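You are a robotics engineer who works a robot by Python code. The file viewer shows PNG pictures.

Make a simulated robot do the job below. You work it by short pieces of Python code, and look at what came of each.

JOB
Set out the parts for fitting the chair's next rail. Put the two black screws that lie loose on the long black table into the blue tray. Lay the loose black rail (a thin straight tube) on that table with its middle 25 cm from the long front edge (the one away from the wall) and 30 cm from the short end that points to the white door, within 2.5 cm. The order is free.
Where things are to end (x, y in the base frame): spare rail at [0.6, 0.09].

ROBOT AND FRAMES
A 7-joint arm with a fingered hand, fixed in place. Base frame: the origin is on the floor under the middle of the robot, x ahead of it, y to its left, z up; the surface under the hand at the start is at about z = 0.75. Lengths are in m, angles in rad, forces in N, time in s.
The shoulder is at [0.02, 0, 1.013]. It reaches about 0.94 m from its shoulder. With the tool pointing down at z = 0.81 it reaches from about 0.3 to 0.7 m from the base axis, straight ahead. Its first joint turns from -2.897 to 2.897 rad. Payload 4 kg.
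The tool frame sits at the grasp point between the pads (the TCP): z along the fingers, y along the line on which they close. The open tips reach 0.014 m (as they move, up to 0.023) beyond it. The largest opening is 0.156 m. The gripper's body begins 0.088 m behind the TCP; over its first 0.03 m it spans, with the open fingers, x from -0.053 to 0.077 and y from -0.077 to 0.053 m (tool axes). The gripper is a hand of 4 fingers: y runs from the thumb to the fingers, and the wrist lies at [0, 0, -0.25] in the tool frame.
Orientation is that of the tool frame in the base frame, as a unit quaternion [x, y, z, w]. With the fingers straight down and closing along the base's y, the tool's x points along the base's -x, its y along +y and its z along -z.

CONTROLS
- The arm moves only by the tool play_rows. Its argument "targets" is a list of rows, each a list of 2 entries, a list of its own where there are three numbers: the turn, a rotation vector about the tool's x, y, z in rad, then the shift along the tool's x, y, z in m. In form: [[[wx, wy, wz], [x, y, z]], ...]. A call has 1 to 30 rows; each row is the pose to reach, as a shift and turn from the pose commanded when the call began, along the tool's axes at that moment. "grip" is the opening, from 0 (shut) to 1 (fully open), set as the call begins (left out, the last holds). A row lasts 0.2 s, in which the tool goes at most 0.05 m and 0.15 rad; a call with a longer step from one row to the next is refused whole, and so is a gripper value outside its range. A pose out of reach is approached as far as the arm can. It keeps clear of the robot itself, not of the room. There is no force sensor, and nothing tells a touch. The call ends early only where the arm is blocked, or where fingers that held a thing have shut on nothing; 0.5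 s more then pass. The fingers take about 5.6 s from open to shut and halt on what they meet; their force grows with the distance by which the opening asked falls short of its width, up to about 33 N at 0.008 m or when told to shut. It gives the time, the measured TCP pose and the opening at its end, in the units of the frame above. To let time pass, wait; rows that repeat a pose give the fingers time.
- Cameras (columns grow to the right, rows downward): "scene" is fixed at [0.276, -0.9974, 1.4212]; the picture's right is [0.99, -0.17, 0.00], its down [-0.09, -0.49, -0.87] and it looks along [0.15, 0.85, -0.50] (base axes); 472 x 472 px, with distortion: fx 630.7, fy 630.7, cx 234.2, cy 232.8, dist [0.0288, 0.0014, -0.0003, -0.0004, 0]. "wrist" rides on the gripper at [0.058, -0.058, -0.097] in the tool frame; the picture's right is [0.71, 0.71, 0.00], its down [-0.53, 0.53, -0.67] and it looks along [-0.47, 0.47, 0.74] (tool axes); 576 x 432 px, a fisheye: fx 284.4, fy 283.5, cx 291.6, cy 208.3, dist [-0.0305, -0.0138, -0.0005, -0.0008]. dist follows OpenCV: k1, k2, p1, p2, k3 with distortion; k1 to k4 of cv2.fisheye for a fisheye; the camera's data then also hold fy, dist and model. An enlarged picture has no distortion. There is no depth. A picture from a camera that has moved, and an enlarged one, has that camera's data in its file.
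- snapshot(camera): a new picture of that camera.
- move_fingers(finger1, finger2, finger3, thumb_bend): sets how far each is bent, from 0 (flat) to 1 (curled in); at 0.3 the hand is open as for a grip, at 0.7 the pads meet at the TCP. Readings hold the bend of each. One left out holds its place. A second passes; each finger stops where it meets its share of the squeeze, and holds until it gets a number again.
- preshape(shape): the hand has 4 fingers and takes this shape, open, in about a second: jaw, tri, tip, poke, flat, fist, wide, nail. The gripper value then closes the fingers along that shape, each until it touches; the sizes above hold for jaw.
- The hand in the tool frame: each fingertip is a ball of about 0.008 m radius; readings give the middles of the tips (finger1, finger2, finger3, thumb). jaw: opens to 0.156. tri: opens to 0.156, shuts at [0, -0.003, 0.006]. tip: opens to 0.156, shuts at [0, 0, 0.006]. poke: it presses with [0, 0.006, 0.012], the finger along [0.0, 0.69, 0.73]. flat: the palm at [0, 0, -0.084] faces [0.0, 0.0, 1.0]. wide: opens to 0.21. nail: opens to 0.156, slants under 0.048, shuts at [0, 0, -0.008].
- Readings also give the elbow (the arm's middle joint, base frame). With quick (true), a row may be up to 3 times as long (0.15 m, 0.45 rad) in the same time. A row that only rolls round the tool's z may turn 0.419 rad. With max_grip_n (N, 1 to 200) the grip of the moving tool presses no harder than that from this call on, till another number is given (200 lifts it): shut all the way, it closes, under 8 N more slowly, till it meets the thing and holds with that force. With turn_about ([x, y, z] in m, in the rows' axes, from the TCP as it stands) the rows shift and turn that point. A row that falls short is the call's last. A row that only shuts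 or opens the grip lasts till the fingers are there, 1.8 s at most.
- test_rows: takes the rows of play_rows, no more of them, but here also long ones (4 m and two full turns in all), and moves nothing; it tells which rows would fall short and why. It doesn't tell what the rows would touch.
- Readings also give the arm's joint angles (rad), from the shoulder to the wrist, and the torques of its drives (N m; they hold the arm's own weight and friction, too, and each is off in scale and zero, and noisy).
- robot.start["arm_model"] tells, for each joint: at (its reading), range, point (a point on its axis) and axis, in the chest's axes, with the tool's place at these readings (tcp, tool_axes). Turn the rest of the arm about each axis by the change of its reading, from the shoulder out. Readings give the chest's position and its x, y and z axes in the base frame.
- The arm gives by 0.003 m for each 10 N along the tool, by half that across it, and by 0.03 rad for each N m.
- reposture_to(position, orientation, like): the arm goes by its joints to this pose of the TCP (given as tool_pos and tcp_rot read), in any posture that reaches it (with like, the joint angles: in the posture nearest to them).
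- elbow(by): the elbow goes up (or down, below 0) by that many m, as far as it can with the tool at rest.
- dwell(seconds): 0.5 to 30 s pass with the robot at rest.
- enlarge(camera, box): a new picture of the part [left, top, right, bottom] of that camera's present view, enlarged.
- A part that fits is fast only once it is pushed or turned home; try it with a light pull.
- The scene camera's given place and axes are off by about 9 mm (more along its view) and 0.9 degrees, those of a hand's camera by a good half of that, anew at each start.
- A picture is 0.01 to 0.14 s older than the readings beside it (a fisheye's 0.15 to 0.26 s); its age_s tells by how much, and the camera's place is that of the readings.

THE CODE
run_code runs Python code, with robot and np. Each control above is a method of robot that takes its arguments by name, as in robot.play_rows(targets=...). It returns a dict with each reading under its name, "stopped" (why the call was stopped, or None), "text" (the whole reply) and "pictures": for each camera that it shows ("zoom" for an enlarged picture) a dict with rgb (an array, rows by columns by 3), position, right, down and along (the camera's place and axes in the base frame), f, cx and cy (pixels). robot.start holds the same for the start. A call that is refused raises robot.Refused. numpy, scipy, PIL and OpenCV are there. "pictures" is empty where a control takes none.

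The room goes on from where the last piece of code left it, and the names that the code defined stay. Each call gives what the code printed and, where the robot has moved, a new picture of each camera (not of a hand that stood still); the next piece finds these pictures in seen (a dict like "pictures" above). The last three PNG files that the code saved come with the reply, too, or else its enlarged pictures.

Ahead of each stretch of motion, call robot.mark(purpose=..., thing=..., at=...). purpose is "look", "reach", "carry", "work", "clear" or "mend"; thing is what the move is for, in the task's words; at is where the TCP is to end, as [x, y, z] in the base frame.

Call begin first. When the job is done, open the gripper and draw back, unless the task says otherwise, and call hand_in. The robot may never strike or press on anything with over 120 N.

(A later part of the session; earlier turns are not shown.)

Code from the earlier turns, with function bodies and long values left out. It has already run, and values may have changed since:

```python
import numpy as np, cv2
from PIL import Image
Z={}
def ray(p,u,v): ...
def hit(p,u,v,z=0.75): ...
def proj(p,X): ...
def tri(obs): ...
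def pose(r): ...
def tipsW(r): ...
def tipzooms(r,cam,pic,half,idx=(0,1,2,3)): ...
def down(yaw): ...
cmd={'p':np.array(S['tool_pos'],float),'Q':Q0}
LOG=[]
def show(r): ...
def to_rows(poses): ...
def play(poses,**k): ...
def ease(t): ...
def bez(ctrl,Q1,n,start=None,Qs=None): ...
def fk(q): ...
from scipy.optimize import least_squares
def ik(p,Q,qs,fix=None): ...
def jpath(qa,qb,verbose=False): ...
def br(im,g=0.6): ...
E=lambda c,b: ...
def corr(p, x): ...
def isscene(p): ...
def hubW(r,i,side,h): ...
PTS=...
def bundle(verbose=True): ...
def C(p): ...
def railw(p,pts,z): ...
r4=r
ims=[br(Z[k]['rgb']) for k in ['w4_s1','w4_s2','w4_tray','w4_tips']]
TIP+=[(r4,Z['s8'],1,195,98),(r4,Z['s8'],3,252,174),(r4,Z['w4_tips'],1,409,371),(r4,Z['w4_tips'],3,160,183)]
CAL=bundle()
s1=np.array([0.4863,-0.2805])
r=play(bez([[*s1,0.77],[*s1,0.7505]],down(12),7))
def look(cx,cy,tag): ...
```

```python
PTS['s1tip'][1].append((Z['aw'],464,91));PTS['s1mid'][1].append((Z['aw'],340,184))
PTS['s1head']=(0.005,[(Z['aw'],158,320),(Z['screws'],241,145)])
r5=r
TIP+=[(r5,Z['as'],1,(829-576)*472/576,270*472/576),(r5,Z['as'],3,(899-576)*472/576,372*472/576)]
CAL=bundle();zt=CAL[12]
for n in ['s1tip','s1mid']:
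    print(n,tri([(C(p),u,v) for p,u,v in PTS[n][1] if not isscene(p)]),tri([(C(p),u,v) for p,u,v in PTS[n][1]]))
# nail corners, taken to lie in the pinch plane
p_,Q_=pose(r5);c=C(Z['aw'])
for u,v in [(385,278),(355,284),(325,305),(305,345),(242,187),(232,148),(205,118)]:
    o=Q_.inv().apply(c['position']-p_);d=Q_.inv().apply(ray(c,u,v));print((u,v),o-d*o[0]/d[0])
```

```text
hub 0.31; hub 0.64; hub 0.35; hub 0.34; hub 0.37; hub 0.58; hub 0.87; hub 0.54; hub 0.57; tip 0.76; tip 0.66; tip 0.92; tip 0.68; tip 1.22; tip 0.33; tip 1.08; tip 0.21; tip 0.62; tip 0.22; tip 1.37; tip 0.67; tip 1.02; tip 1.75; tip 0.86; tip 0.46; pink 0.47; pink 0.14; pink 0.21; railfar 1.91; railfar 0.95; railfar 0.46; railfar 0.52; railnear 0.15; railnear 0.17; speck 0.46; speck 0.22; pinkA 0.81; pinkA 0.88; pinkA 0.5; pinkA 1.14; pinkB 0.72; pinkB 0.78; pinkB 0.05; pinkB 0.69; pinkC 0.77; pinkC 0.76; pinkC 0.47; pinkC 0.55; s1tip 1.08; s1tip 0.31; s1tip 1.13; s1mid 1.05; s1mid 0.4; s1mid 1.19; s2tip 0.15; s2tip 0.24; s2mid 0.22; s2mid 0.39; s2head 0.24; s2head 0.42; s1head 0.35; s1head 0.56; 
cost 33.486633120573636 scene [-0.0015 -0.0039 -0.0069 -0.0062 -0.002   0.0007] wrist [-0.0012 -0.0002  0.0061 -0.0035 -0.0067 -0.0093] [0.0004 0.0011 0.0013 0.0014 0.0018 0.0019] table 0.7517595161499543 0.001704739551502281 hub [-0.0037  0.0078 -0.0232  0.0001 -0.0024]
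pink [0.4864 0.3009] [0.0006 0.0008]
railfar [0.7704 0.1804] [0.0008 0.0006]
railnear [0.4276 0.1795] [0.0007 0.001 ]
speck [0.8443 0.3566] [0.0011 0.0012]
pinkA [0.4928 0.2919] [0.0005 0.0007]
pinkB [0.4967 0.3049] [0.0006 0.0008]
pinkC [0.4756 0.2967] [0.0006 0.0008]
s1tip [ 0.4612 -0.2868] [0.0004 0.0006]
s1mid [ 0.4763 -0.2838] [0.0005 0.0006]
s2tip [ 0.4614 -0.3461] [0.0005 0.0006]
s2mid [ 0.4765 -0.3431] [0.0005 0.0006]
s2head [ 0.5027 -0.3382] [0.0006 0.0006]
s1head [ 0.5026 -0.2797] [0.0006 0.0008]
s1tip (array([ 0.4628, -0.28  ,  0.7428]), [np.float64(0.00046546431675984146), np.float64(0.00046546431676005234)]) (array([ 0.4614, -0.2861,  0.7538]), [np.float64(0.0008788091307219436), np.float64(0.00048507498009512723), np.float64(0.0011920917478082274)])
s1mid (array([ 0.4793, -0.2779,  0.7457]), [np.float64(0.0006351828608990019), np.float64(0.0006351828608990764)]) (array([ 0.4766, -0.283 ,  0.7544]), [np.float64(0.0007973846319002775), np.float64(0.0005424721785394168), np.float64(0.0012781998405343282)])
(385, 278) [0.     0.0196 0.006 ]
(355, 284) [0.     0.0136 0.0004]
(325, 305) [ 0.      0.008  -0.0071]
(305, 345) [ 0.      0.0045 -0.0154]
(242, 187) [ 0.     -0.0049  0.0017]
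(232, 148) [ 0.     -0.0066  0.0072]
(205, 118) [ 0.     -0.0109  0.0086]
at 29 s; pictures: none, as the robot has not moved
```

```python
k=472/576
print(hit(C(Z['as']),(750-576)*k,372*k,.755),hit(C(Z['s8']),125,288.5,.755),hit(C(Z['screws']),97,188,.755))
Z['w5_s2']=E('wrist',[150,20,270,140]);Z['w5_tips']=E('wrist',[230,150,360,280]);Z['s9']=E('scene',[255,318,335,398]);Z['s10']=E('scene',[200,335,280,415])
ims=[cv2.resize(br(Z[k]['rgb']),(576,576)) for k in ['w5_s2','w5_tips','s9','s10']]
Image.fromarray(np.vstack([np.hstack(ims[:2]),np.hstack(ims[2:])])).save('w1.png')
for k in ['w4_s1','w4_tips','aw','w5_s2','w5_tips']: print(k,{a:b for a,b in Z[k].items() if a!='rgb'})
```

```text
[ 0.4615 -0.2863  0.755 ] [ 0.4614 -0.2868  0.755 ] [ 0.4617 -0.2867  0.755 ]
w4_s1 {'position': array([ 0.4425, -0.3511,  0.8874]), 'right': array([-0.8482,  0.5297,  0.0004]), 'down': array([0.3928, 0.6285, 0.6713]), 'along': array([ 0.3554,  0.5696, -0.7412]), 'f': 1567.1, 'cx': 219.3, 'cy': 643.9, 'age_s': 0.217}
w4_tips {'position': array([ 0.4425, -0.3511,  0.8874]), 'right': array([-0.8482,  0.5297,  0.0004]), 'down': array([0.3928, 0.6285, 0.6713]), 'along': array([ 0.3554,  0.5696, -0.7412]), 'f': 1204.6, 'cx': 272.1, 'cy': 257.0, 'age_s': 0.217}
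aw {'position': array([ 0.4423, -0.3506,  0.8477]), 'right': array([-0.8398,  0.5429,  0.0004]), 'down': array([0.403 , 0.6227, 0.6707]), 'along': array([ 0.3639,  0.5634, -0.7417]), 'f': 1106.3, 'cx': 251.8, 'cy': 259.0, 'age_s': 0.241}
w5_s2 {'position': array([ 0.4423, -0.3506,  0.8477]), 'right': array([-0.8398,  0.5429,  0.0004]), 'down': array([0.403 , 0.6227, 0.6707]), 'along': array([ 0.3639,  0.5634, -0.7417]), 'f': 853.6, 'cx': 615.8, 'cy': 786.5, 'age_s': 0.241}
w5_tips {'position': array([ 0.4423, -0.3506,  0.8477]), 'right': array([-0.8398,  0.5429,  0.0004]), 'down': array([0.403 , 0.6227, 0.6707]), 'along': array([ 0.3639,  0.5634, -0.7417]), 'f': 1204.6, 'cx': 272.1, 'cy': 257.0, 'age_s': 0.241}
at 29 s; pictures: w1.png
```

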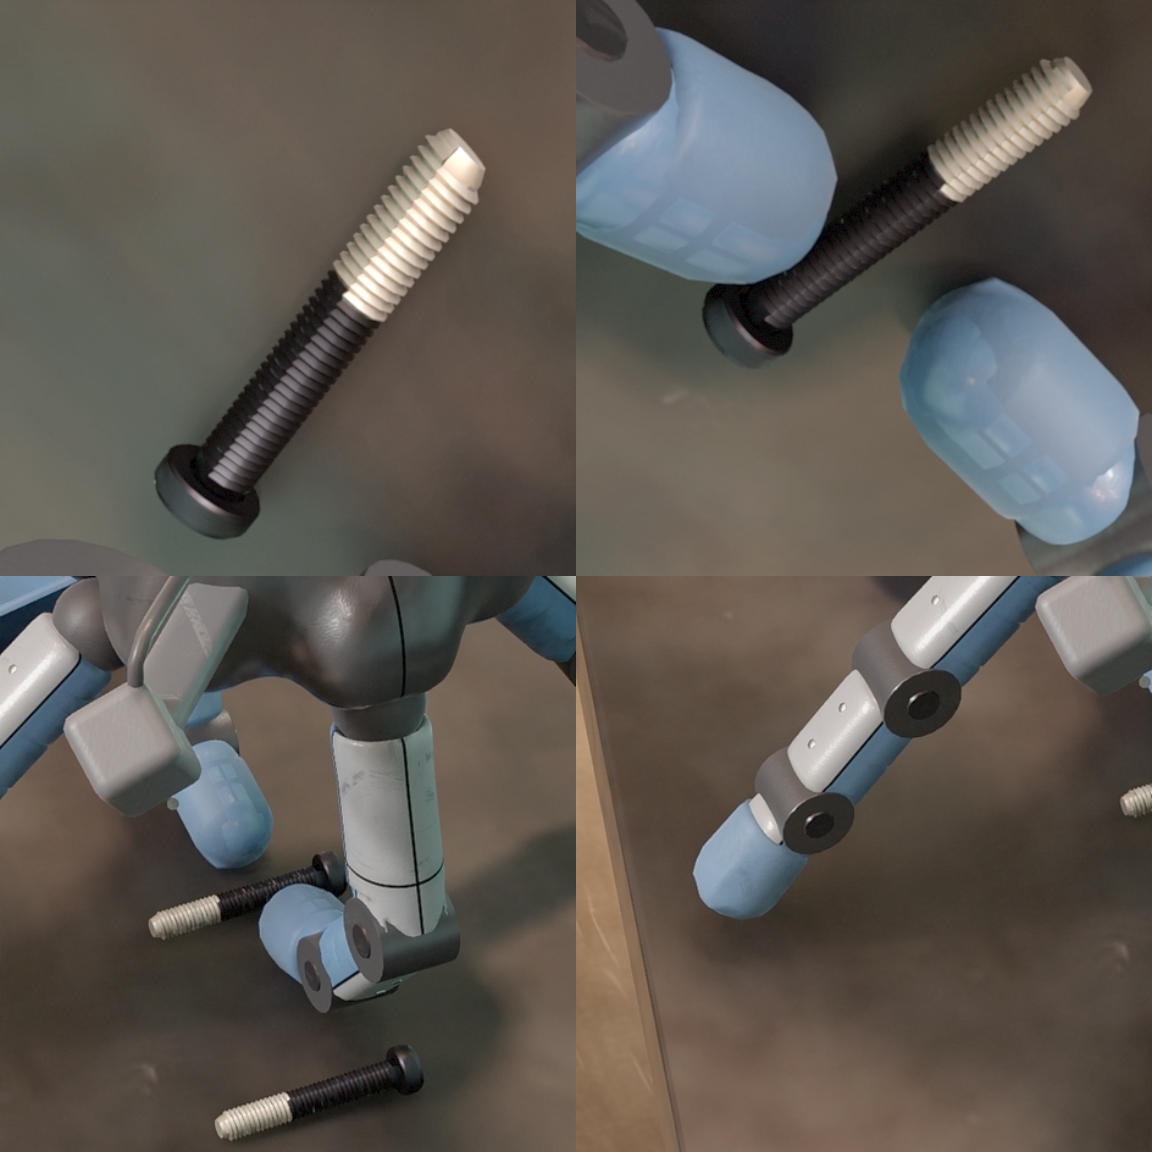

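```python
A=[(Z['w4_s1'],467,173,.003),(Z['w4_s2'],472,157,.003),(Z['w4_s2'],220,472,.005)]
B=[(Z['aw'],464,91,.003),(Z['w5_s2'],466,150,.003),(Z['w5_s2'],207,490,.005)]
Cc=[(Z['s8'],125,288.5,.003),(Z['s8'],179.5,452.5,.003),(Z['s8'],332,404.5,.005)]
for z in [.746,.748,.75,.752]:
    o=[]
    for G in (A,B,Cc):
        X=[hit(C(p),u,v,z+h) for p,u,v,h in G]
        o.append(np.array([np.linalg.norm(X[0]-X[1]),np.linalg.norm(X[1]-X[2]),np.linalg.norm(X[0]-X[2])])*1000)
    print(z,*o)
    a=hit(C(Z['aw']),464,91,z+.003);b=hit(C(Z['aw']),158,320,z+.005)
    print('   in tool',Q_.inv().apply(a-p_),Q_.inv().apply(b-p_))
```

```text
0.746 [63.0152 44.1184 69.9871] [63.6146 44.3165 70.7851] [60.4172 42.2741 67.1101]
   in tool [0.0249 0.0019 0.0016] [-0.0202  0.0012 -0.0004]
0.748 [62.0732 43.4464 68.9352] [62.2623 43.3482 69.2672] [60.2393 42.1468 66.9159]
   in tool [ 0.0255  0.0007 -0.0004] [-0.0186 -0.0001 -0.0024]
0.75 [61.1312 42.7745 67.8833] [60.91   42.3799 67.7493] [60.0613 42.0195 66.7217]
   in tool [ 0.0261 -0.0005 -0.0024] [-0.017  -0.0013 -0.0044]
0.752 [60.1892 42.1027 66.8314] [59.5577 41.4118 66.2315] [59.8834 41.8923 66.5276]
   in tool [ 0.0267 -0.0018 -0.0044] [-0.0153 -0.0026 -0.0064]
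at 29 s; pictures: none, as the robot has not moved
```

```python
robot.mark(purpose='reach',thing='first black screw',at=[*s1,0.7487])
r=play([(np.r_[s1,0.7487],down(12))])
r=play([(cmd['p'],cmd['Q'])],grip=0,max_grip_n=5)
look(292,355,'b')
```

```text
t 29.6 pos [ 0.4868 -0.2808  0.7495] err [ 0.0005 -0.0003  0.0008] roterr [ 0.0022 -0.0018  0.001 ] w 0.0181 stopped None
 tips [[0.1137, 0.0005, -0.0101], [0.0002, 0.0166, -0.0081], [-0.1117, -0.0005, -0.0084], [0.0, -0.0158, -0.0077]] bend [0.02, 0.71, 0.06, 0.59]
 q [0.056, 0.901, -0.689, 1.553, -2.47, -0.935, 0.389] tau [-0.38, -17.3, -6.02, -5.26, 0.03, 0.09, -0.12] elbow [0.2907, -0.0403, 1.1928]
t 31.2 pos [ 0.4859 -0.2817  0.75  ] err [-0.0004 -0.0012  0.0013] roterr [ 0.0022 -0.0018  0.001 ] w 0.0017 stopped None
 tips [[0.1091, -0.0005, -0.0071], [0.0003, 0.0089, -0.0086], [-0.1094, 0.0002, -0.0054], [0.0001, -0.0069, -0.0092]] bend [0.09, 0.75, 0.1, 0.89]
 q [0.056, 0.899, -0.689, 1.555, -2.47, -0.935, 0.389] tau [-0.58, -16.79, -5.97, -4.46, -0.22, -0.02, -0.04] elbow [0.2907, -0.0403, 1.1928]
at 31 s; pictures: scene, wrist, l.png
```

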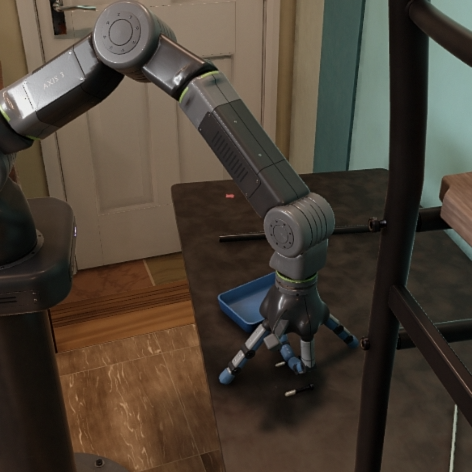

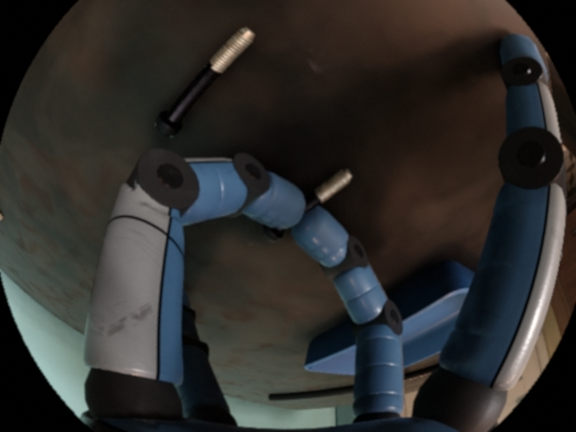

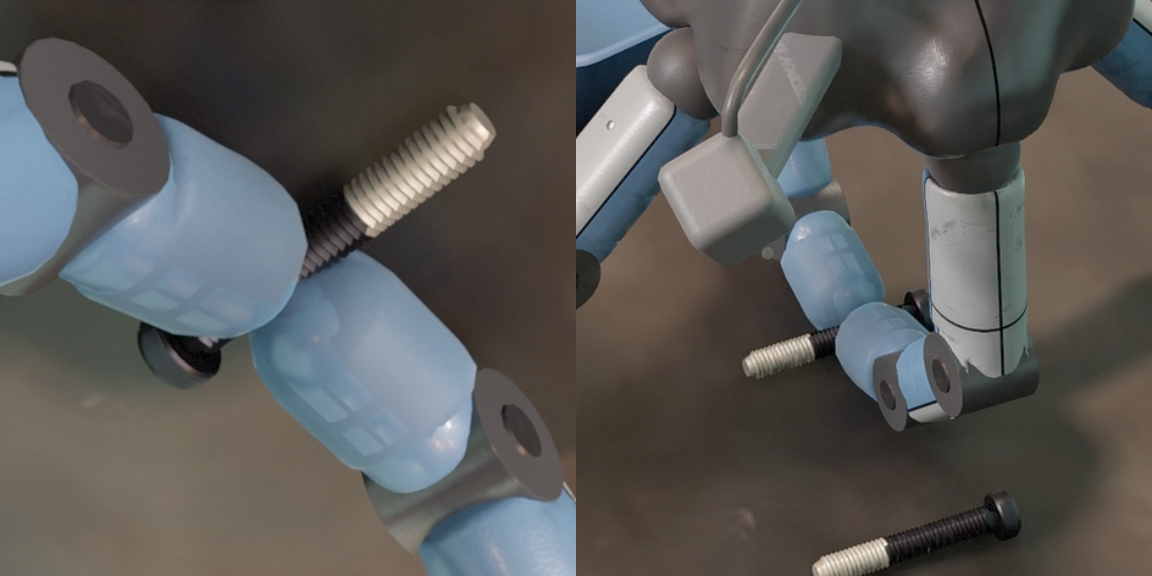

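```python
robot.mark(purpose='carry',thing='first black screw',at=[0.474,-0.122,0.79])
r=play([(np.r_[s1,0.7487+0.008*i],down(12)) for i in range(1,4)])
look(292,350,'c')
```

```text
t 32.4 pos [ 0.4859 -0.2807  0.7721] err [-0.0004 -0.0002 -0.0006] roterr [0.002  0.0002 0.003 ] w 0.0015 stopped None
 tips [[0.1026, 0.0, -0.0011], [-0.0006, 0.0079, -0.0086], [-0.1042, 0.0008, -0.0018], [0.0001, -0.0069, -0.0092]] bend [0.15, 0.75, 0.14, 0.89]
 q [0.052, 0.853, -0.695, 1.559, -2.51, -0.963, 0.412] tau [-0.76, -19.08, -7.39, -5.93, -0.23, -0.09, -0.06] elbow [0.2815, -0.0395, 1.2063]
at 32 s; pictures: scene, wrist, l.png
```

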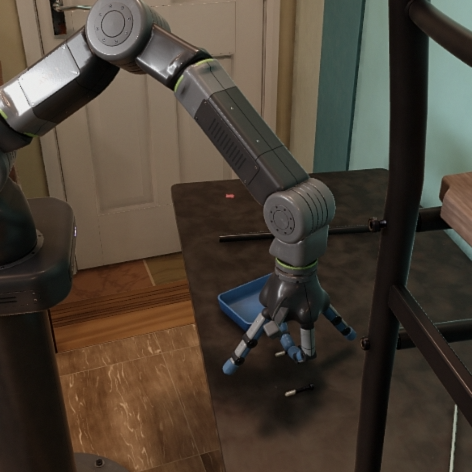

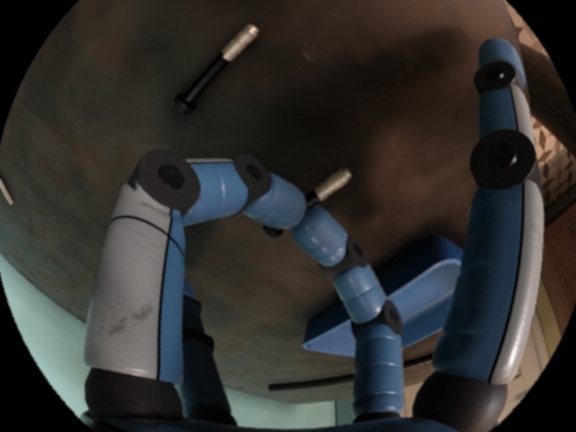

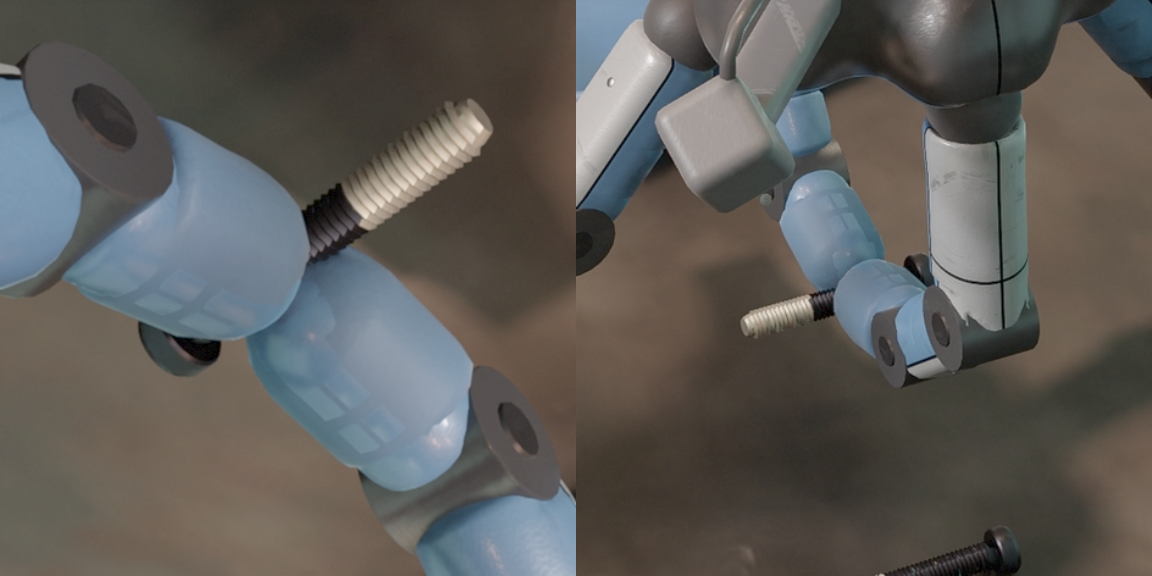

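```python
edges={'near':[(Z['tray'],200,323),(Z['tray'],420,224),(Z['w4_tray'],240,143),(Z['w4_tray'],165,194),(Z['w4_tray'],40,279)],
'far':[(Z['tray'],70,210),(Z['tray'],280,123),(Z['w4_tray'],240,315),(Z['w4_tray'],398,250)],
'left':[(Z['tray'],62,238),(Z['tray'],155,320),(Z['w4_tray'],330,144),(Z['w4_tray'],415,204)],
'right':[(Z['tray'],325,128),(Z['tray'],425,200),(Z['w4_tray'],40,312),(Z['w4_tray'],125,339)]}
def ft(x):
    a=np.array([np.cos(x[2]),np.sin(x[2])]);b=np.array([-a[1],a[0]]);e=[]
    for k,(n,h) in dict(near=(-b,x[4]),far=(b,x[4]),left=(-a,x[3]),right=(a,x[3])).items():
        for p,u,v in edges[k]: e.append((hit(C(p),u,v,x[5])[:2]-x[:2])@n-h)
    return e
s=least_squares(ft,[.48,-.136,.45,.077,.052,.78]);TR=s.x;print(TR,np.degrees(TR[2]),s.fun*1000)
```

```text
[ 0.4785 -0.1373  0.4393  0.073   0.0491  0.7819] 25.17255813509826 [-0.462  -0.5083  1.3184  0.6269 -0.975  -1.1721 -0.3857  0.0196  1.5382
  0.8749  0.9242  0.5837 -2.3828  0.4084  0.7313 -1.3476  0.2079]
at 32 s; pictures: none, as the robot has not moved
```

```python
ta=np.array([np.cos(TR[2]),np.sin(TR[2])]);t1=TR[:2]+0.014*ta;t2=TR[:2]-0.014*ta
robot.mark(purpose='carry',thing='first black screw',at=[*t1,0.756])
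ps=bez([[*s1,0.84],[*t1,0.85],[*t1,0.80]],down(-50),14)
print([ (np.round(p[2],3),(p+Q.apply([.1,0,0]))[:2]) for p,Q in ps])
r=play(ps)
look(285,272,'d')
```

```text
[(np.float64(0.775), array([ 0.3882, -0.2999])), (np.float64(0.782), array([ 0.3875, -0.295 ])), (np.float64(0.793), array([ 0.3869, -0.2846])), (np.float64(0.805), array([ 0.3868, -0.2669])), (np.float64(0.816), array([ 0.3877, -0.2421])), (np.float64(0.824), array([ 0.3901, -0.2122])), (np.float64(0.829), array([ 0.394 , -0.1799])), (np.float64(0.831), array([ 0.3993, -0.1475])), (np.float64(0.83), array([ 0.4055, -0.1173])), (np.float64(0.826), array([ 0.412 , -0.0913])), (np.float64(0.818), array([ 0.418 , -0.0717])), (np.float64(0.809), array([ 0.4228, -0.0602])), (np.float64(0.802), array([ 0.4259, -0.0557])), (np.float64(0.8), array([ 0.4269, -0.0547]))]
t 35.6 pos [ 0.4913 -0.1323  0.8008] err [ 0.0001 -0.001   0.0008] roterr [-0.001   0.0027 -0.001 ] w 0.0015 stopped None
 tips [[0.1026, 0.0, -0.0011], [-0.0006, 0.0079, -0.0086], [-0.1042, 0.0008, -0.0018], [0.0001, -0.0069, -0.0092]] bend [0.15, 0.75, 0.14, 0.89]
 q [-0.463, 0.784, -0.958, 1.789, -2.381, -0.988, 1.635] tau [-0.4, -15.23, -8.03, -5.51, -0.14, -0.03, -0.02] elbow [0.2533, 0.0823, 1.2292]
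at 36 s; pictures: scene, wrist, l.png
```

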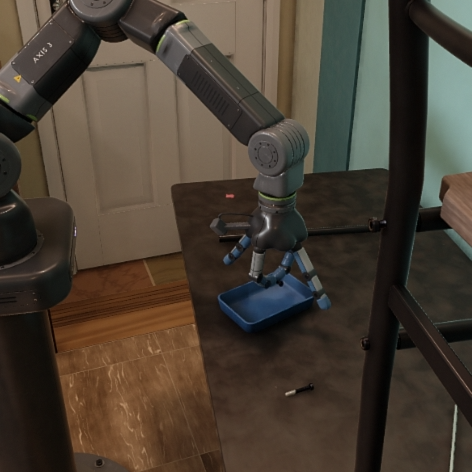

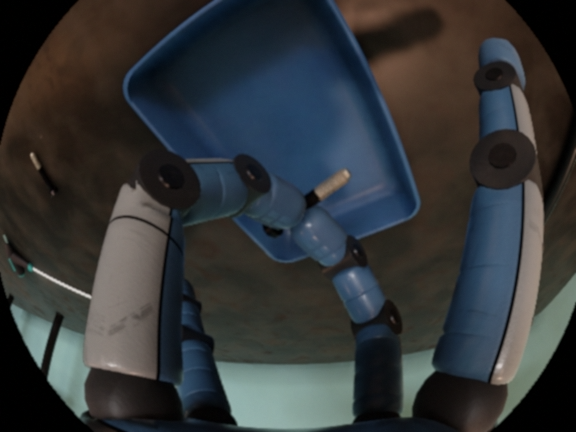

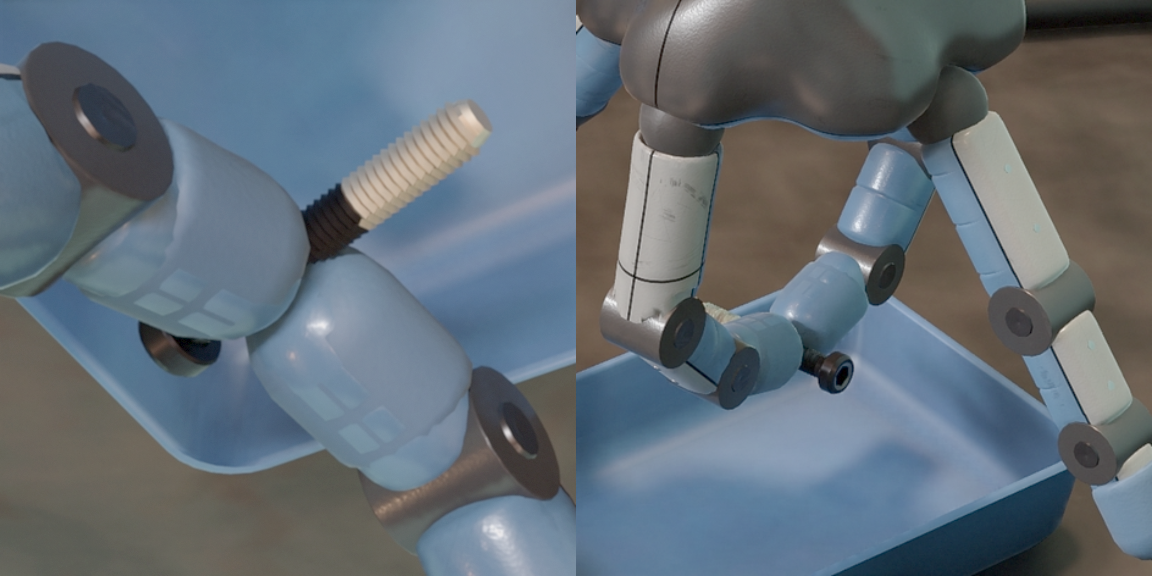

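```python
robot.mark(purpose='carry',thing='first black screw',at=[*t1,0.757])
r=play(bez([[*t1,0.757]],down(-50),6))
robot.mark(purpose='clear',thing='first black screw',at=[*t1,0.757])
r=play([(cmd['p'],cmd['Q'])],grip=0.11)
look(275,290,'e')
```

```text
t 37.2 pos [ 0.4911 -0.1314  0.7569] err [-0.0001 -0.0001 -0.0001] roterr [0.0008 0.0018 0.0035] w 0.0015 stopped None
 tips [[0.1026, 0.0, -0.0011], [-0.0006, 0.0079, -0.0086], [-0.1042, 0.0008, -0.0018], [0.0001, -0.0069, -0.0092]] bend [0.15, 0.75, 0.14, 0.89]
 q [-0.421, 0.855, -0.894, 1.798, -2.309, -0.918, 1.59] tau [-0.08, -15.63, -7.86, -4.72, -0.05, 0.0, -0.1] elbow [0.2682, 0.079, 1.2086]
t 38.9 pos [ 0.491  -0.1317  0.7569] err [-0.0002 -0.0004 -0.0001] roterr [0.0008 0.0018 0.0035] w 0.0171 stopped None
 tips [[0.1106, 0.0004, -0.0079], [-0.0001, 0.0161, -0.0079], [-0.1092, -0.0001, -0.0069], [0.0003, -0.0177, -0.0081]] bend [0.07, 0.71, 0.08, 0.59]
 q [-0.421, 0.855, -0.894, 1.798, -2.309, -0.916, 1.59] tau [0.08, -16.01, -8.02, -5.18, -0.13, -0.03, -0.1] elbow [0.2682, 0.079, 1.2086]
at 39 s; pictures: scene, wrist, l.png
```

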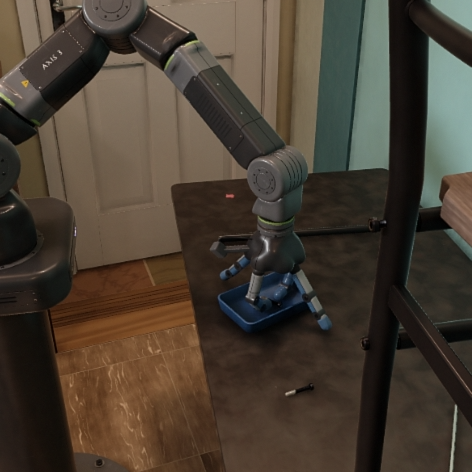

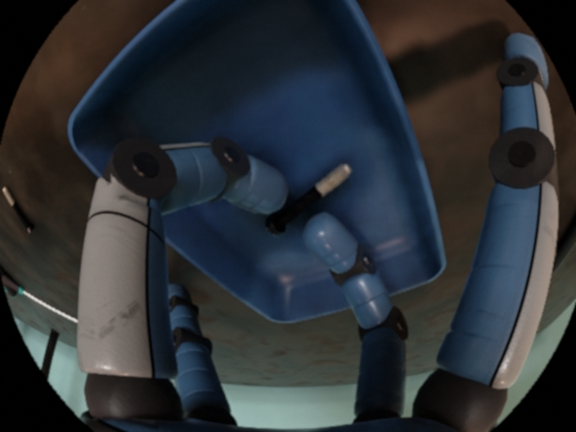

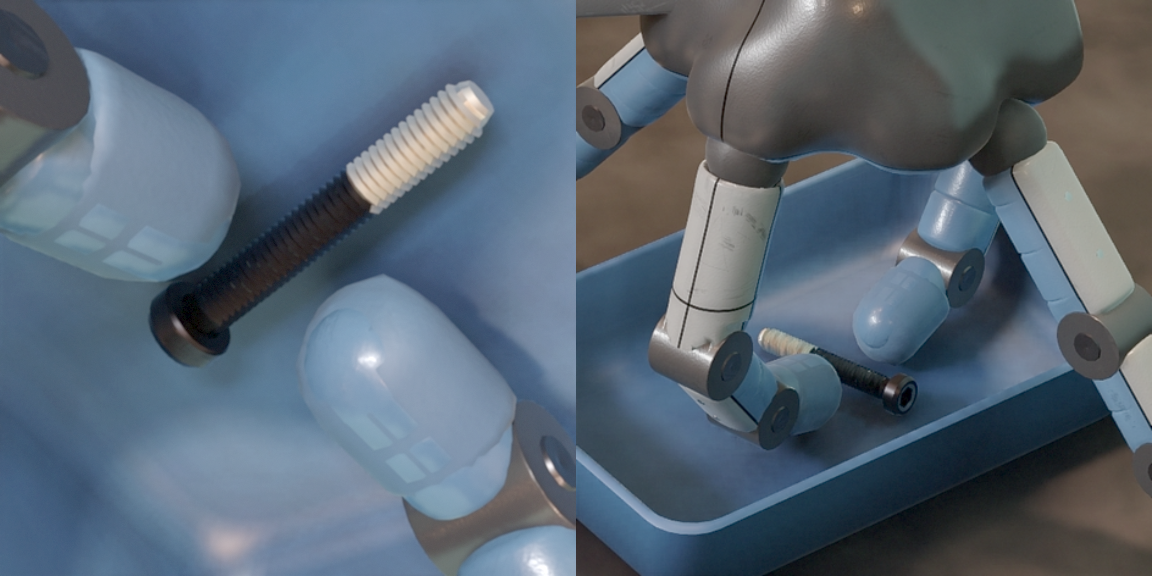

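```python
s2=np.array([0.4865,-0.3412])
robot.mark(purpose='reach',thing='second black screw',at=[*s2,0.7487])
ps=bez([[*t1,0.82],[*t1,0.86],[*s2,0.85],[*s2,0.80],[*s2,0.7487]],down(11),20)
print([p for p,Q in ps])
r=play(ps)
look(302,382,'f')
```

```text
[array([ 0.4912, -0.1313,  0.7589]), array([ 0.4912, -0.1313,  0.7645]), array([ 0.4912, -0.1316,  0.7738]), array([ 0.4911, -0.1332,  0.7863]), array([ 0.491 , -0.1382,  0.801 ]), array([ 0.4908, -0.1497,  0.8152]), array([ 0.4904, -0.1673,  0.8257]), array([ 0.4899, -0.1886,  0.8321]), array([ 0.4894, -0.2119,  0.8348]), array([ 0.4888, -0.2359,  0.8346]), array([ 0.4883, -0.2598,  0.8316]), array([ 0.4878, -0.2825,  0.8259]), array([ 0.4874, -0.3031,  0.8173]), array([ 0.487 , -0.3202,  0.8059]), array([ 0.4867, -0.3322,  0.7921]), array([ 0.4866, -0.3384,  0.7778]), array([ 0.4865, -0.3407,  0.7654]), array([ 0.4865, -0.3411,  0.7562]), array([ 0.4865, -0.3412,  0.7506]), array([ 0.4865, -0.3412,  0.7487])]
t 43.2 pos [ 0.4865 -0.3411  0.7493] err [0.     0.0001 0.0006] roterr [-0.0018 -0.0022 -0.0018] w 0.0174 stopped None
 tips [[0.1137, 0.0, -0.0109], [-0.0001, 0.0161, -0.0079], [-0.1151, 0.0005, -0.0119], [0.0003, -0.0167, -0.0077]] bend [0.05, 0.71, 0.02, 0.59]
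 q [0.19, 0.983, -0.689, 1.391, -2.466, -1.005, 0.358] tau [-0.32, -19.03, -6.45, -5.23, -0.05, 0.13, -0.16] elbow [0.2978, -0.0782, 1.1707]
at 43 s; pictures: scene, wrist, l.png
```

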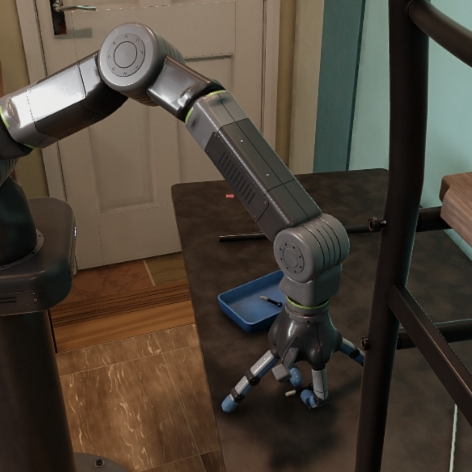

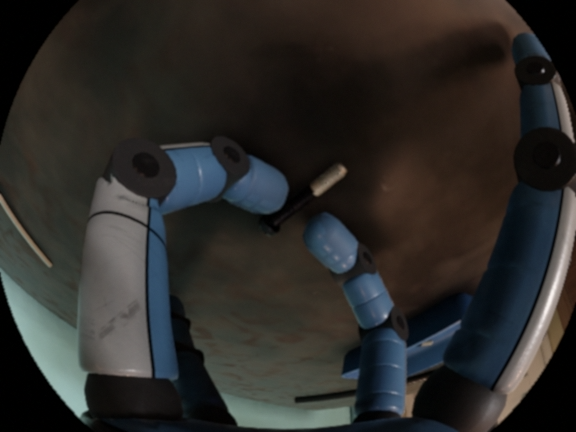

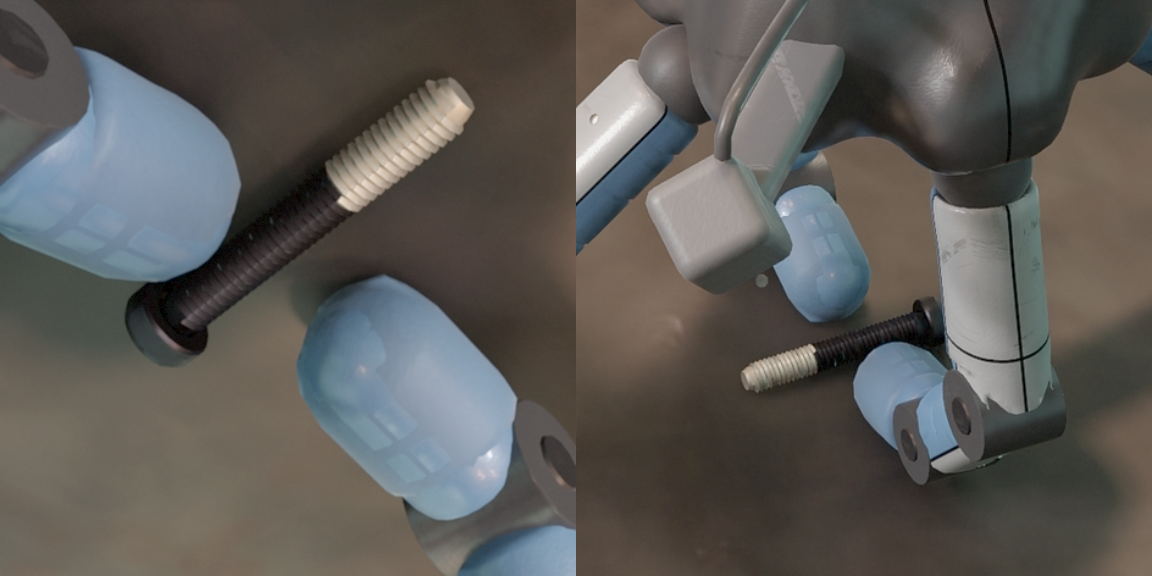

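```python
r=play([(cmd['p'],cmd['Q'])],grip=0,max_grip_n=5)
robot.mark(purpose='carry',thing='second black screw',at=[*t2,0.757])
r=play([(np.r_[s2,0.7487+0.008*i],down(11)) for i in range(1,4)])
look(302,372,'g')
```

```text
t 44.9 pos [ 0.4866 -0.341   0.7498] err [0.0001 0.0002 0.0011] roterr [-0.004  -0.0004  0.0004] w 0.0033 stopped None
 tips [[0.1091, -0.0008, -0.0066], [-0.0005, 0.0076, -0.0088], [-0.1092, -0.0002, -0.0057], [0.0, -0.0086, -0.0085]] bend [0.1, 0.75, 0.1, 0.89]
 q [0.187, 0.983, -0.691, 1.393, -2.468, -1.005, 0.358] tau [-0.45, -17.83, -6.29, -4.93, -0.16, -0.06, -0.1] elbow [0.2978, -0.0782, 1.1707]
t 46.1 pos [ 0.4872 -0.3417  0.7738] err [ 0.0007 -0.0005  0.0011] roterr [-0.004  -0.0004  0.0024] w 0.0003 stopped None
 tips [[0.103, 0.0, -0.0026], [0.0002, 0.0083, -0.0089], [-0.1033, 0.0, -0.0027], [0.0001, -0.0069, -0.0078]] bend [0.15, 0.75, 0.15, 0.87]
 q [0.175, 0.949, -0.714, 1.391, -2.484, -1.044, 0.367] tau [-0.21, -19.57, -7.29, -6.1, -0.23, -0.1, -0.08] elbow [0.2935, -0.069, 1.179]
at 46 s; pictures: scene, wrist, l.png
```

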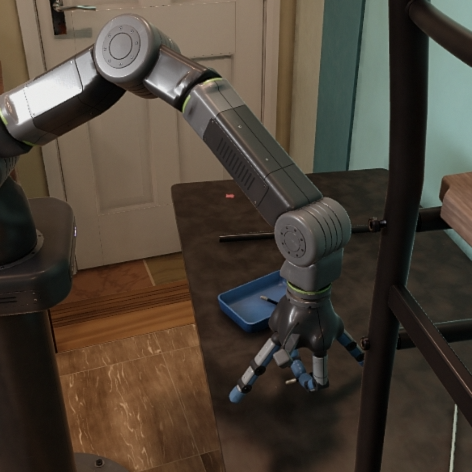

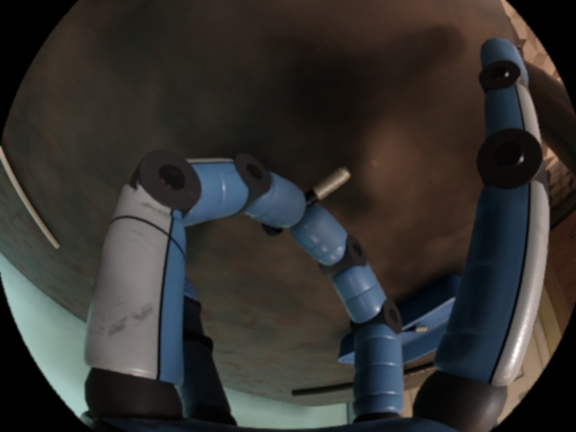

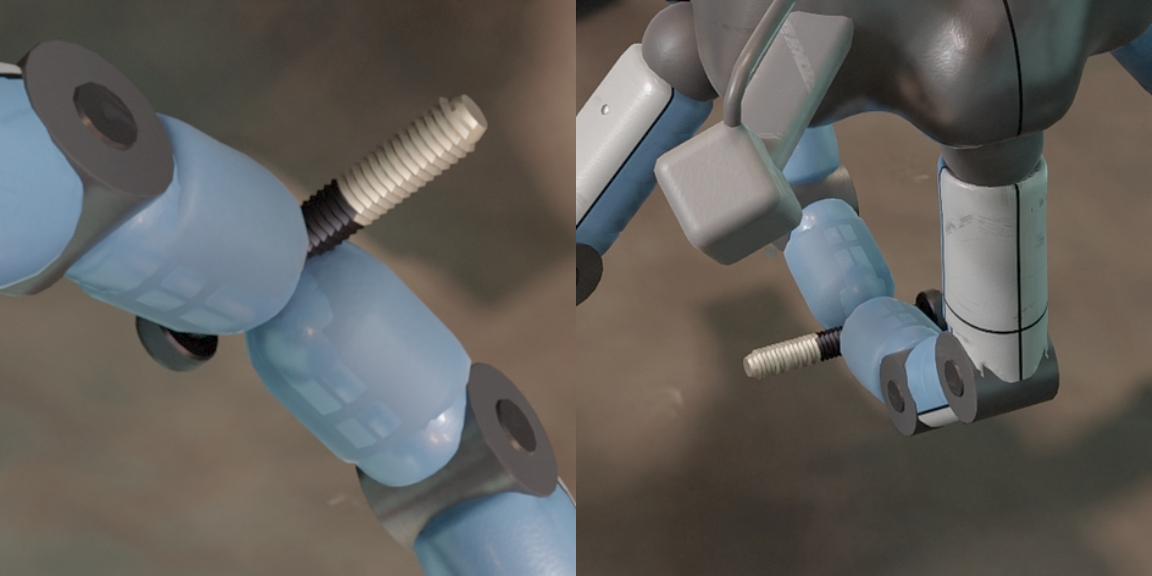

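```python
t2=TR[:2]-0.015*ta
robot.mark(purpose='carry',thing='second black screw',at=[*t2,0.757])
ps=bez([[*s2,0.83],[0.475,-0.26,0.85],[*t2,0.86],[*t2,0.82],[*t2,0.757]],down(-50),19)
ps=[(p,down(11-61*ease(min(1,(i+1)/15)))) for i,(p,Q) in enumerate(ps)]
print([p for p,Q in ps])
r=play(ps)
look(265,295,'h')
```

```text
[array([ 0.4865, -0.3412,  0.7746]), array([ 0.4864, -0.3406,  0.7804]), array([ 0.4861, -0.338 ,  0.7895]), array([ 0.4852, -0.3316,  0.8006]), array([ 0.4838, -0.3203,  0.8118]), array([ 0.4819, -0.3046,  0.8216]), array([ 0.4796, -0.2856,  0.8295]), array([ 0.4772, -0.2642,  0.8354]), array([ 0.4747, -0.2414,  0.839 ]), array([ 0.4722, -0.2179,  0.84  ]), array([ 0.4699, -0.1949,  0.8378]), array([ 0.4678, -0.1738,  0.8311]), array([ 0.4662, -0.1573,  0.8188]), array([ 0.4654, -0.1482,  0.8027]), array([ 0.465 , -0.1448,  0.7871]), array([ 0.465 , -0.1439,  0.7742]), array([ 0.4649, -0.1437,  0.7647]), array([ 0.4649, -0.1437,  0.7589]), array([ 0.4649, -0.1437,  0.757 ])]
t 50.4 pos [ 0.4654 -0.1446  0.7581] err [ 0.0005 -0.0009  0.0011] roterr [-0.0001  0.0045 -0.0028] w 0.0003 stopped None
 tips [[0.103, 0.0, -0.0026], [0.0002, 0.0083, -0.0089], [-0.1033, 0.0, -0.0027], [0.0001, -0.0069, -0.0078]] bend [0.15, 0.75, 0.15, 0.87]
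 q [-0.415, 0.812, -0.906, 1.88, -2.313, -0.881, 1.532] tau [0.01, -15.12, -7.48, -5.11, -0.12, 0.01, -0.05] elbow [0.2632, 0.0754, 1.2218]
at 50 s; pictures: scene, wrist, l.png
```

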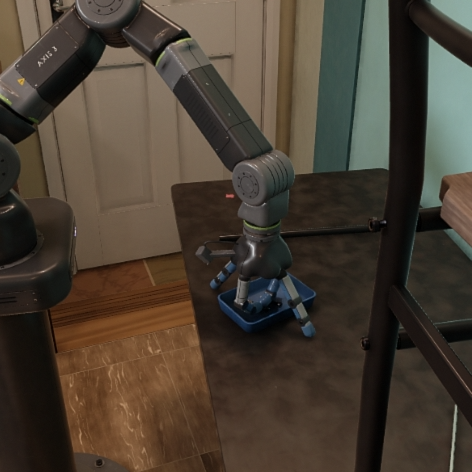

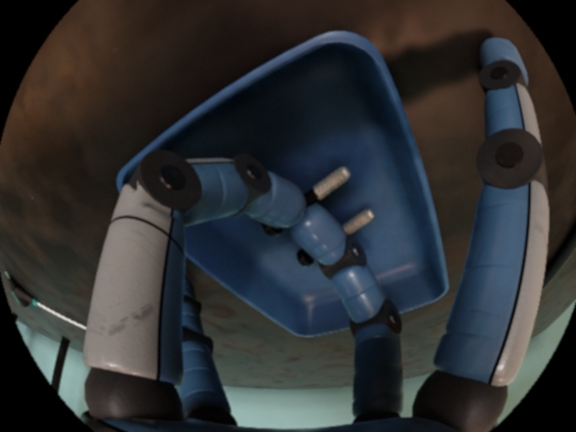

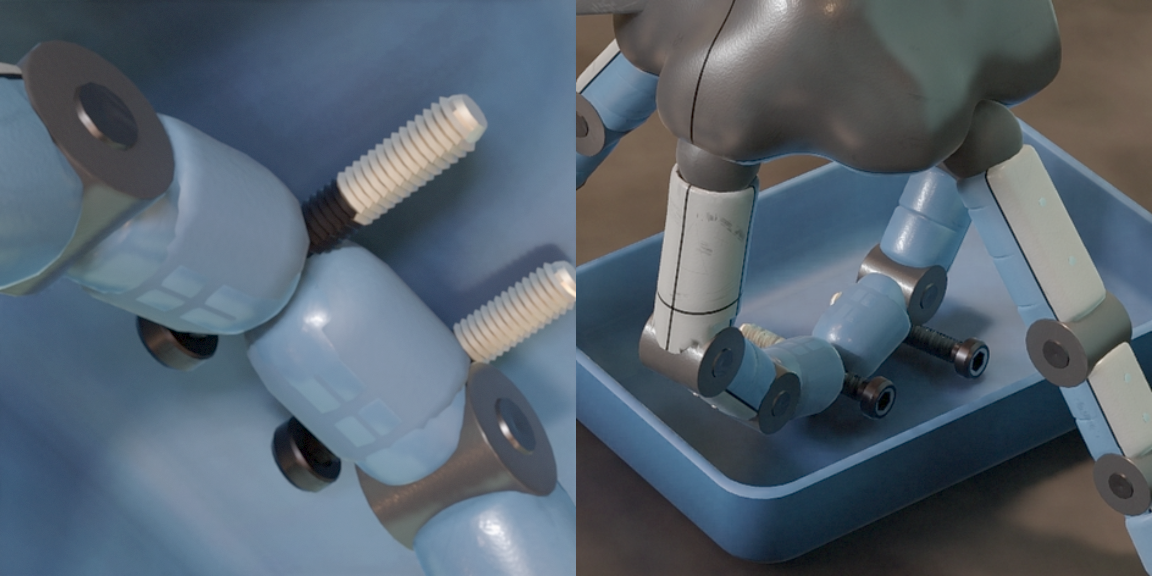

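```python
fin=[0.45,-0.09,0.97]
robot.mark(purpose='clear',thing='second black screw',at=fin)
r=play([(cmd['p'],cmd['Q'])],grip=0.10)
r=play(bez([[*t2,0.80]],down(-50),4))
r=play(bez([[*t2,0.88],fin],down(-50),16),grip=1.0,max_grip_n=200)
Z['f_tray']=E('scene',[205,240,325,360]);Z['f_rail']=E('scene',[165,130,395,360]);Z['f_w']=E('wrist',[300,20,500,220])
```

```text
t 51.8 pos [ 0.4654 -0.1445  0.7582] err [ 0.0005 -0.0008  0.0012] roterr [-0.0001  0.0045 -0.0028] w 0.0149 stopped None
 tips [[0.1151, 0.0004, -0.0121], [0.0002, 0.0158, -0.0073], [-0.1136, 0.0003, -0.0101], [0.0002, -0.0163, -0.0076]] bend [0.0, 0.72, 0.05, 0.6]
 q [-0.415, 0.812, -0.906, 1.88, -2.313, -0.881, 1.532] tau [-0.44, -15.3, -7.62, -5.16, -0.15, -0.06, -0.05] elbow [0.2632, 0.0754, 1.2218]
t 53.2 pos [ 0.4638 -0.1427  0.8014] err [-0.0011  0.001   0.0014] roterr [-0.0028  0.0035 -0.0028] w 0.0149 stopped None
 tips [[0.1151, 0.0004, -0.0121], [0.0002, 0.0158, -0.0073], [-0.1134, 0.0, -0.0102], [0.0002, -0.0163, -0.0076]] bend [0.0, 0.72, 0.03, 0.6]
 q [-0.475, 0.742, -0.986, 1.878, -2.382, -0.955, 1.578] tau [-0.56, -14.41, -8.02, -5.84, -0.25, -0.11, -0.07] elbow [0.2462, 0.0829, 1.2388]
t 56.8 pos [ 0.4493 -0.0892  0.9694] err [-0.0007  0.0008 -0.0006] roterr [-0.0001  0.0045 -0.0028] w 0.1554 stopped None
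 tips [[0.1151, 0.0004, -0.0121], [-0.0001, 0.0858, 0.0058], [-0.1134, 0.0, -0.0102], [0.0004, -0.0865, 0.0058]] bend [0.0, 0.3, 0.03, 0.3]
 q [-0.929, 0.592, -1.475, 1.81, -2.532, -1.321, 1.747] tau [-0.82, -9.17, -7.8, -7.08, -0.06, -0.08, -0.14] elbow [0.1613, 0.1256, 1.2825]
at 57 s; pictures: scene, wrist, 101_zoom.png, 102_zoom.png, 103_zoom.png
```

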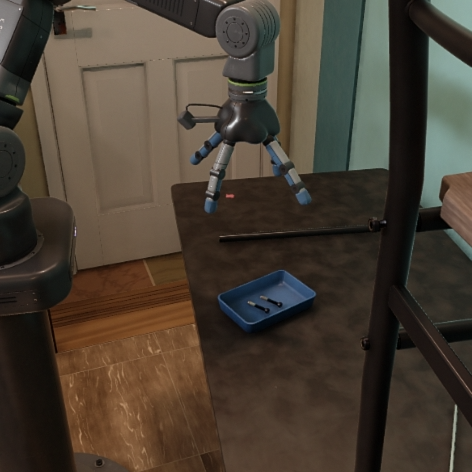

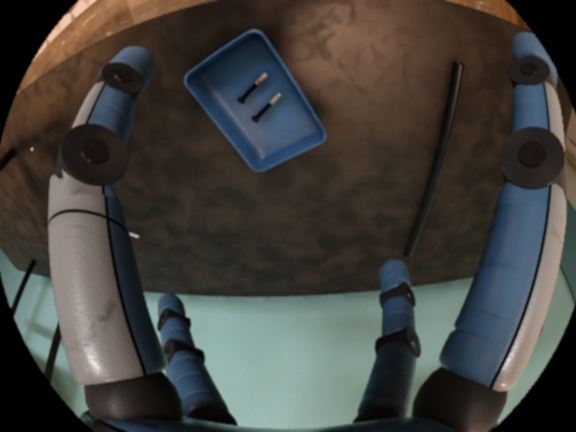

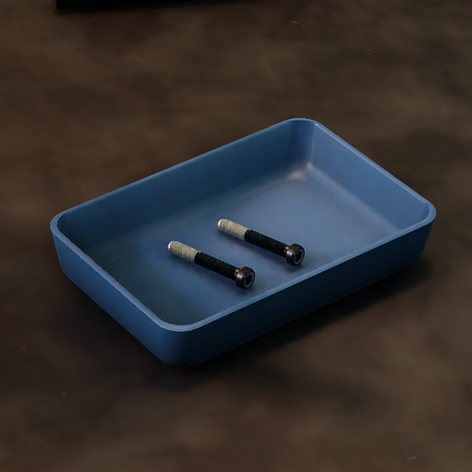

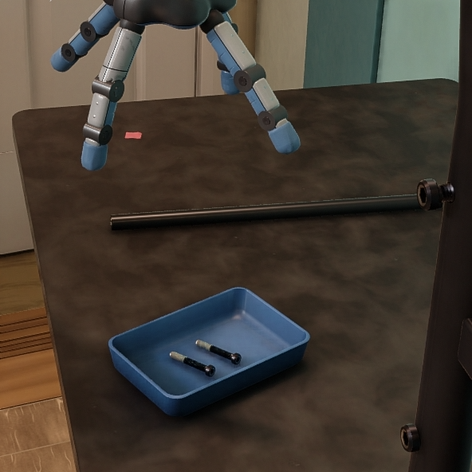

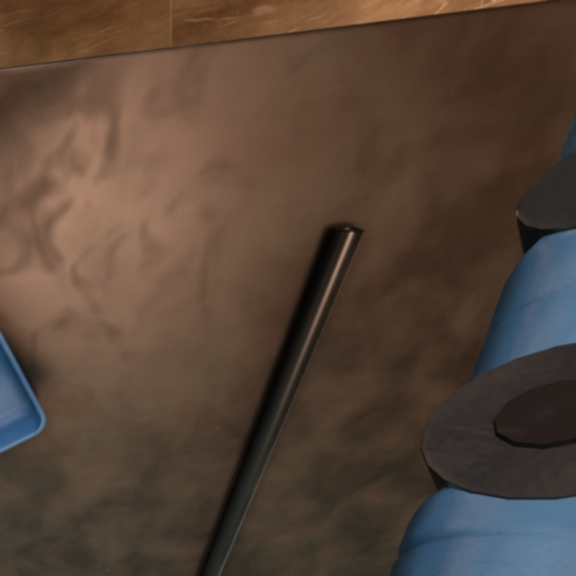

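```python
w=C(seen['wrist'])
a=hit(w,458,63,.758);b=hit(w,410,255,.758);m=(a+b)/2
print(a,b,m,'scene near end',hit(C(Z['f_rail']),111,223,.758))
fe=hit(C(Z['f_w']),300,32,.75);se=hit(C(Z['f_rail']),330,87,.75)
print('front',fe,m[0]-fe[0],'short end',se,se[1]-m[1])
z=E('wrist',[0,110,150,300])
```

```text
[0.4306 0.1038 0.758 ] [0.7779 0.0969 0.758 ] [0.6042 0.1003 0.758 ] scene near end [0.4309 0.1037 0.758 ]
front [0.3528 0.057  0.75  ] 0.2514221524828343 short end [0.7471 0.3924 0.75  ] 0.2920709101245038
at 57 s; pictures: 105_zoom.png
```

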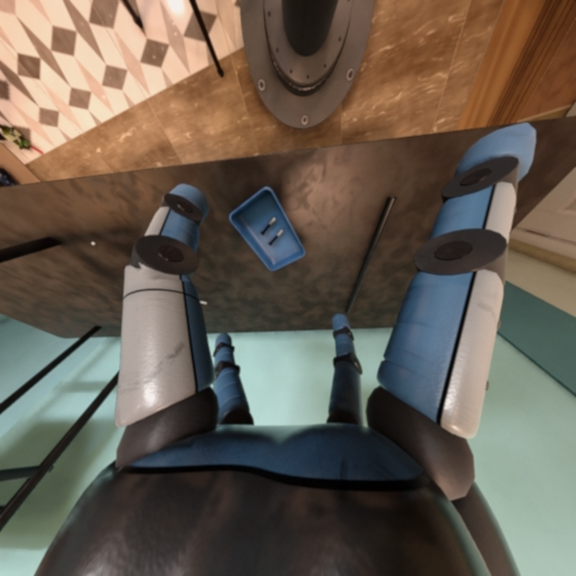

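```python
ims=[]
ref=LOG[-1]['pictures']['scene']['rgb']
def prof(im,c0,c1,r0,r1): 
    p=im[r0:r1,c0:c1].astype(float).mean((1,2));return (p-p.mean())/p.std()
def shift(a,b):
    x=np.arange(len(a));ss=np.linspace(-4,4,161)
    e=[np.mean((np.interp(x+s,x,a)-b)[3:-3]**2) for s in ss];i=int(np.argmin(e));return round(ss[i],2),round(e[i],2)
for r in LOG:
    if r['time']>18 and 'scene' in r['pictures']:
        im=r['pictures']['scene']['rgb']
        print(r['time'],shift(prof(im,222,230,228,250),prof(ref,222,230,228,250)),shift(prof(im,353,366,220,242),prof(ref,353,366,220,242)))
Z['s6b']=E('scene',[205,200,285,280]);Z['s7b']=E('scene',[325,190,405,270])
Image.fromarray(np.vstack([np.hstack([br(Z[k]['rgb']) for k in ks]) for ks in (['s6','s6b'],['s7','s7b'])])).save('s2.png')
```

```text
Traceback (most recent call last):
  File "code34", line 3, in <module>
    ref=LOG[-1]['pictures']['scene']['rgb']
        ~~~~~~~~~~~~~~~~~~~^^^^^^^^^
KeyError: 'scene'
at 57 s; pictures: none, as the robot has not moved
```

```python
Z['s6b']=E('scene',[205,200,285,280]);Z['s7b']=E('scene',[325,190,405,270]);Z['dsb']=E('scene',[245,232,325,312])
robot.dwell(seconds=4)
Z['s6c']=E('scene',[205,200,285,280]);Z['s7c']=E('scene',[325,190,405,270])
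def prof(im,c0,c1,r0,r1): 
    p=im[r0:r1,c0:c1].astype(float).mean((1,2));return (p-p.mean())/p.std()
def shift(a,b):
    x=np.arange(len(a));ss=np.linspace(-20,20,801)
    e=[np.mean((np.interp(x+s,x,a)-b)[3:-3]**2) for s in ss];i=int(np.argmin(e));return round(ss[i],2),round(e[i],3)
for a,b,bx in [('s6','s6b',(110,170,180,280)),('s6b','s6c',(110,170,180,280)),('s7','s7b',(170,240,175,280)),('s7b','s7c',(170,240,175,280)),('ds','dsb',(400,465,0,50))]:
    print(a,b,shift(prof(Z[a]['rgb'],*bx),prof(Z[b]['rgb'],*bx)))
Image.fromarray(np.vstack([np.hstack([br(Z[k]['rgb']) for k in ks]) for ks in (['s6','s6b','s6c'],['s7','s7b','s7c'])])).save('s2.png')
```

```text
s6 s6b (np.float64(-4.45), np.float64(0.555))
s6b s6c (np.float64(0.0), np.float64(0.0))
s7 s7b (np.float64(5.95), np.float64(0.013))
s7b s7c (np.float64(0.0), np.float64(0.0))
ds dsb (np.float64(0.05), np.float64(0.0))
at 61 s; pictures: scene, wrist, s2.png
```

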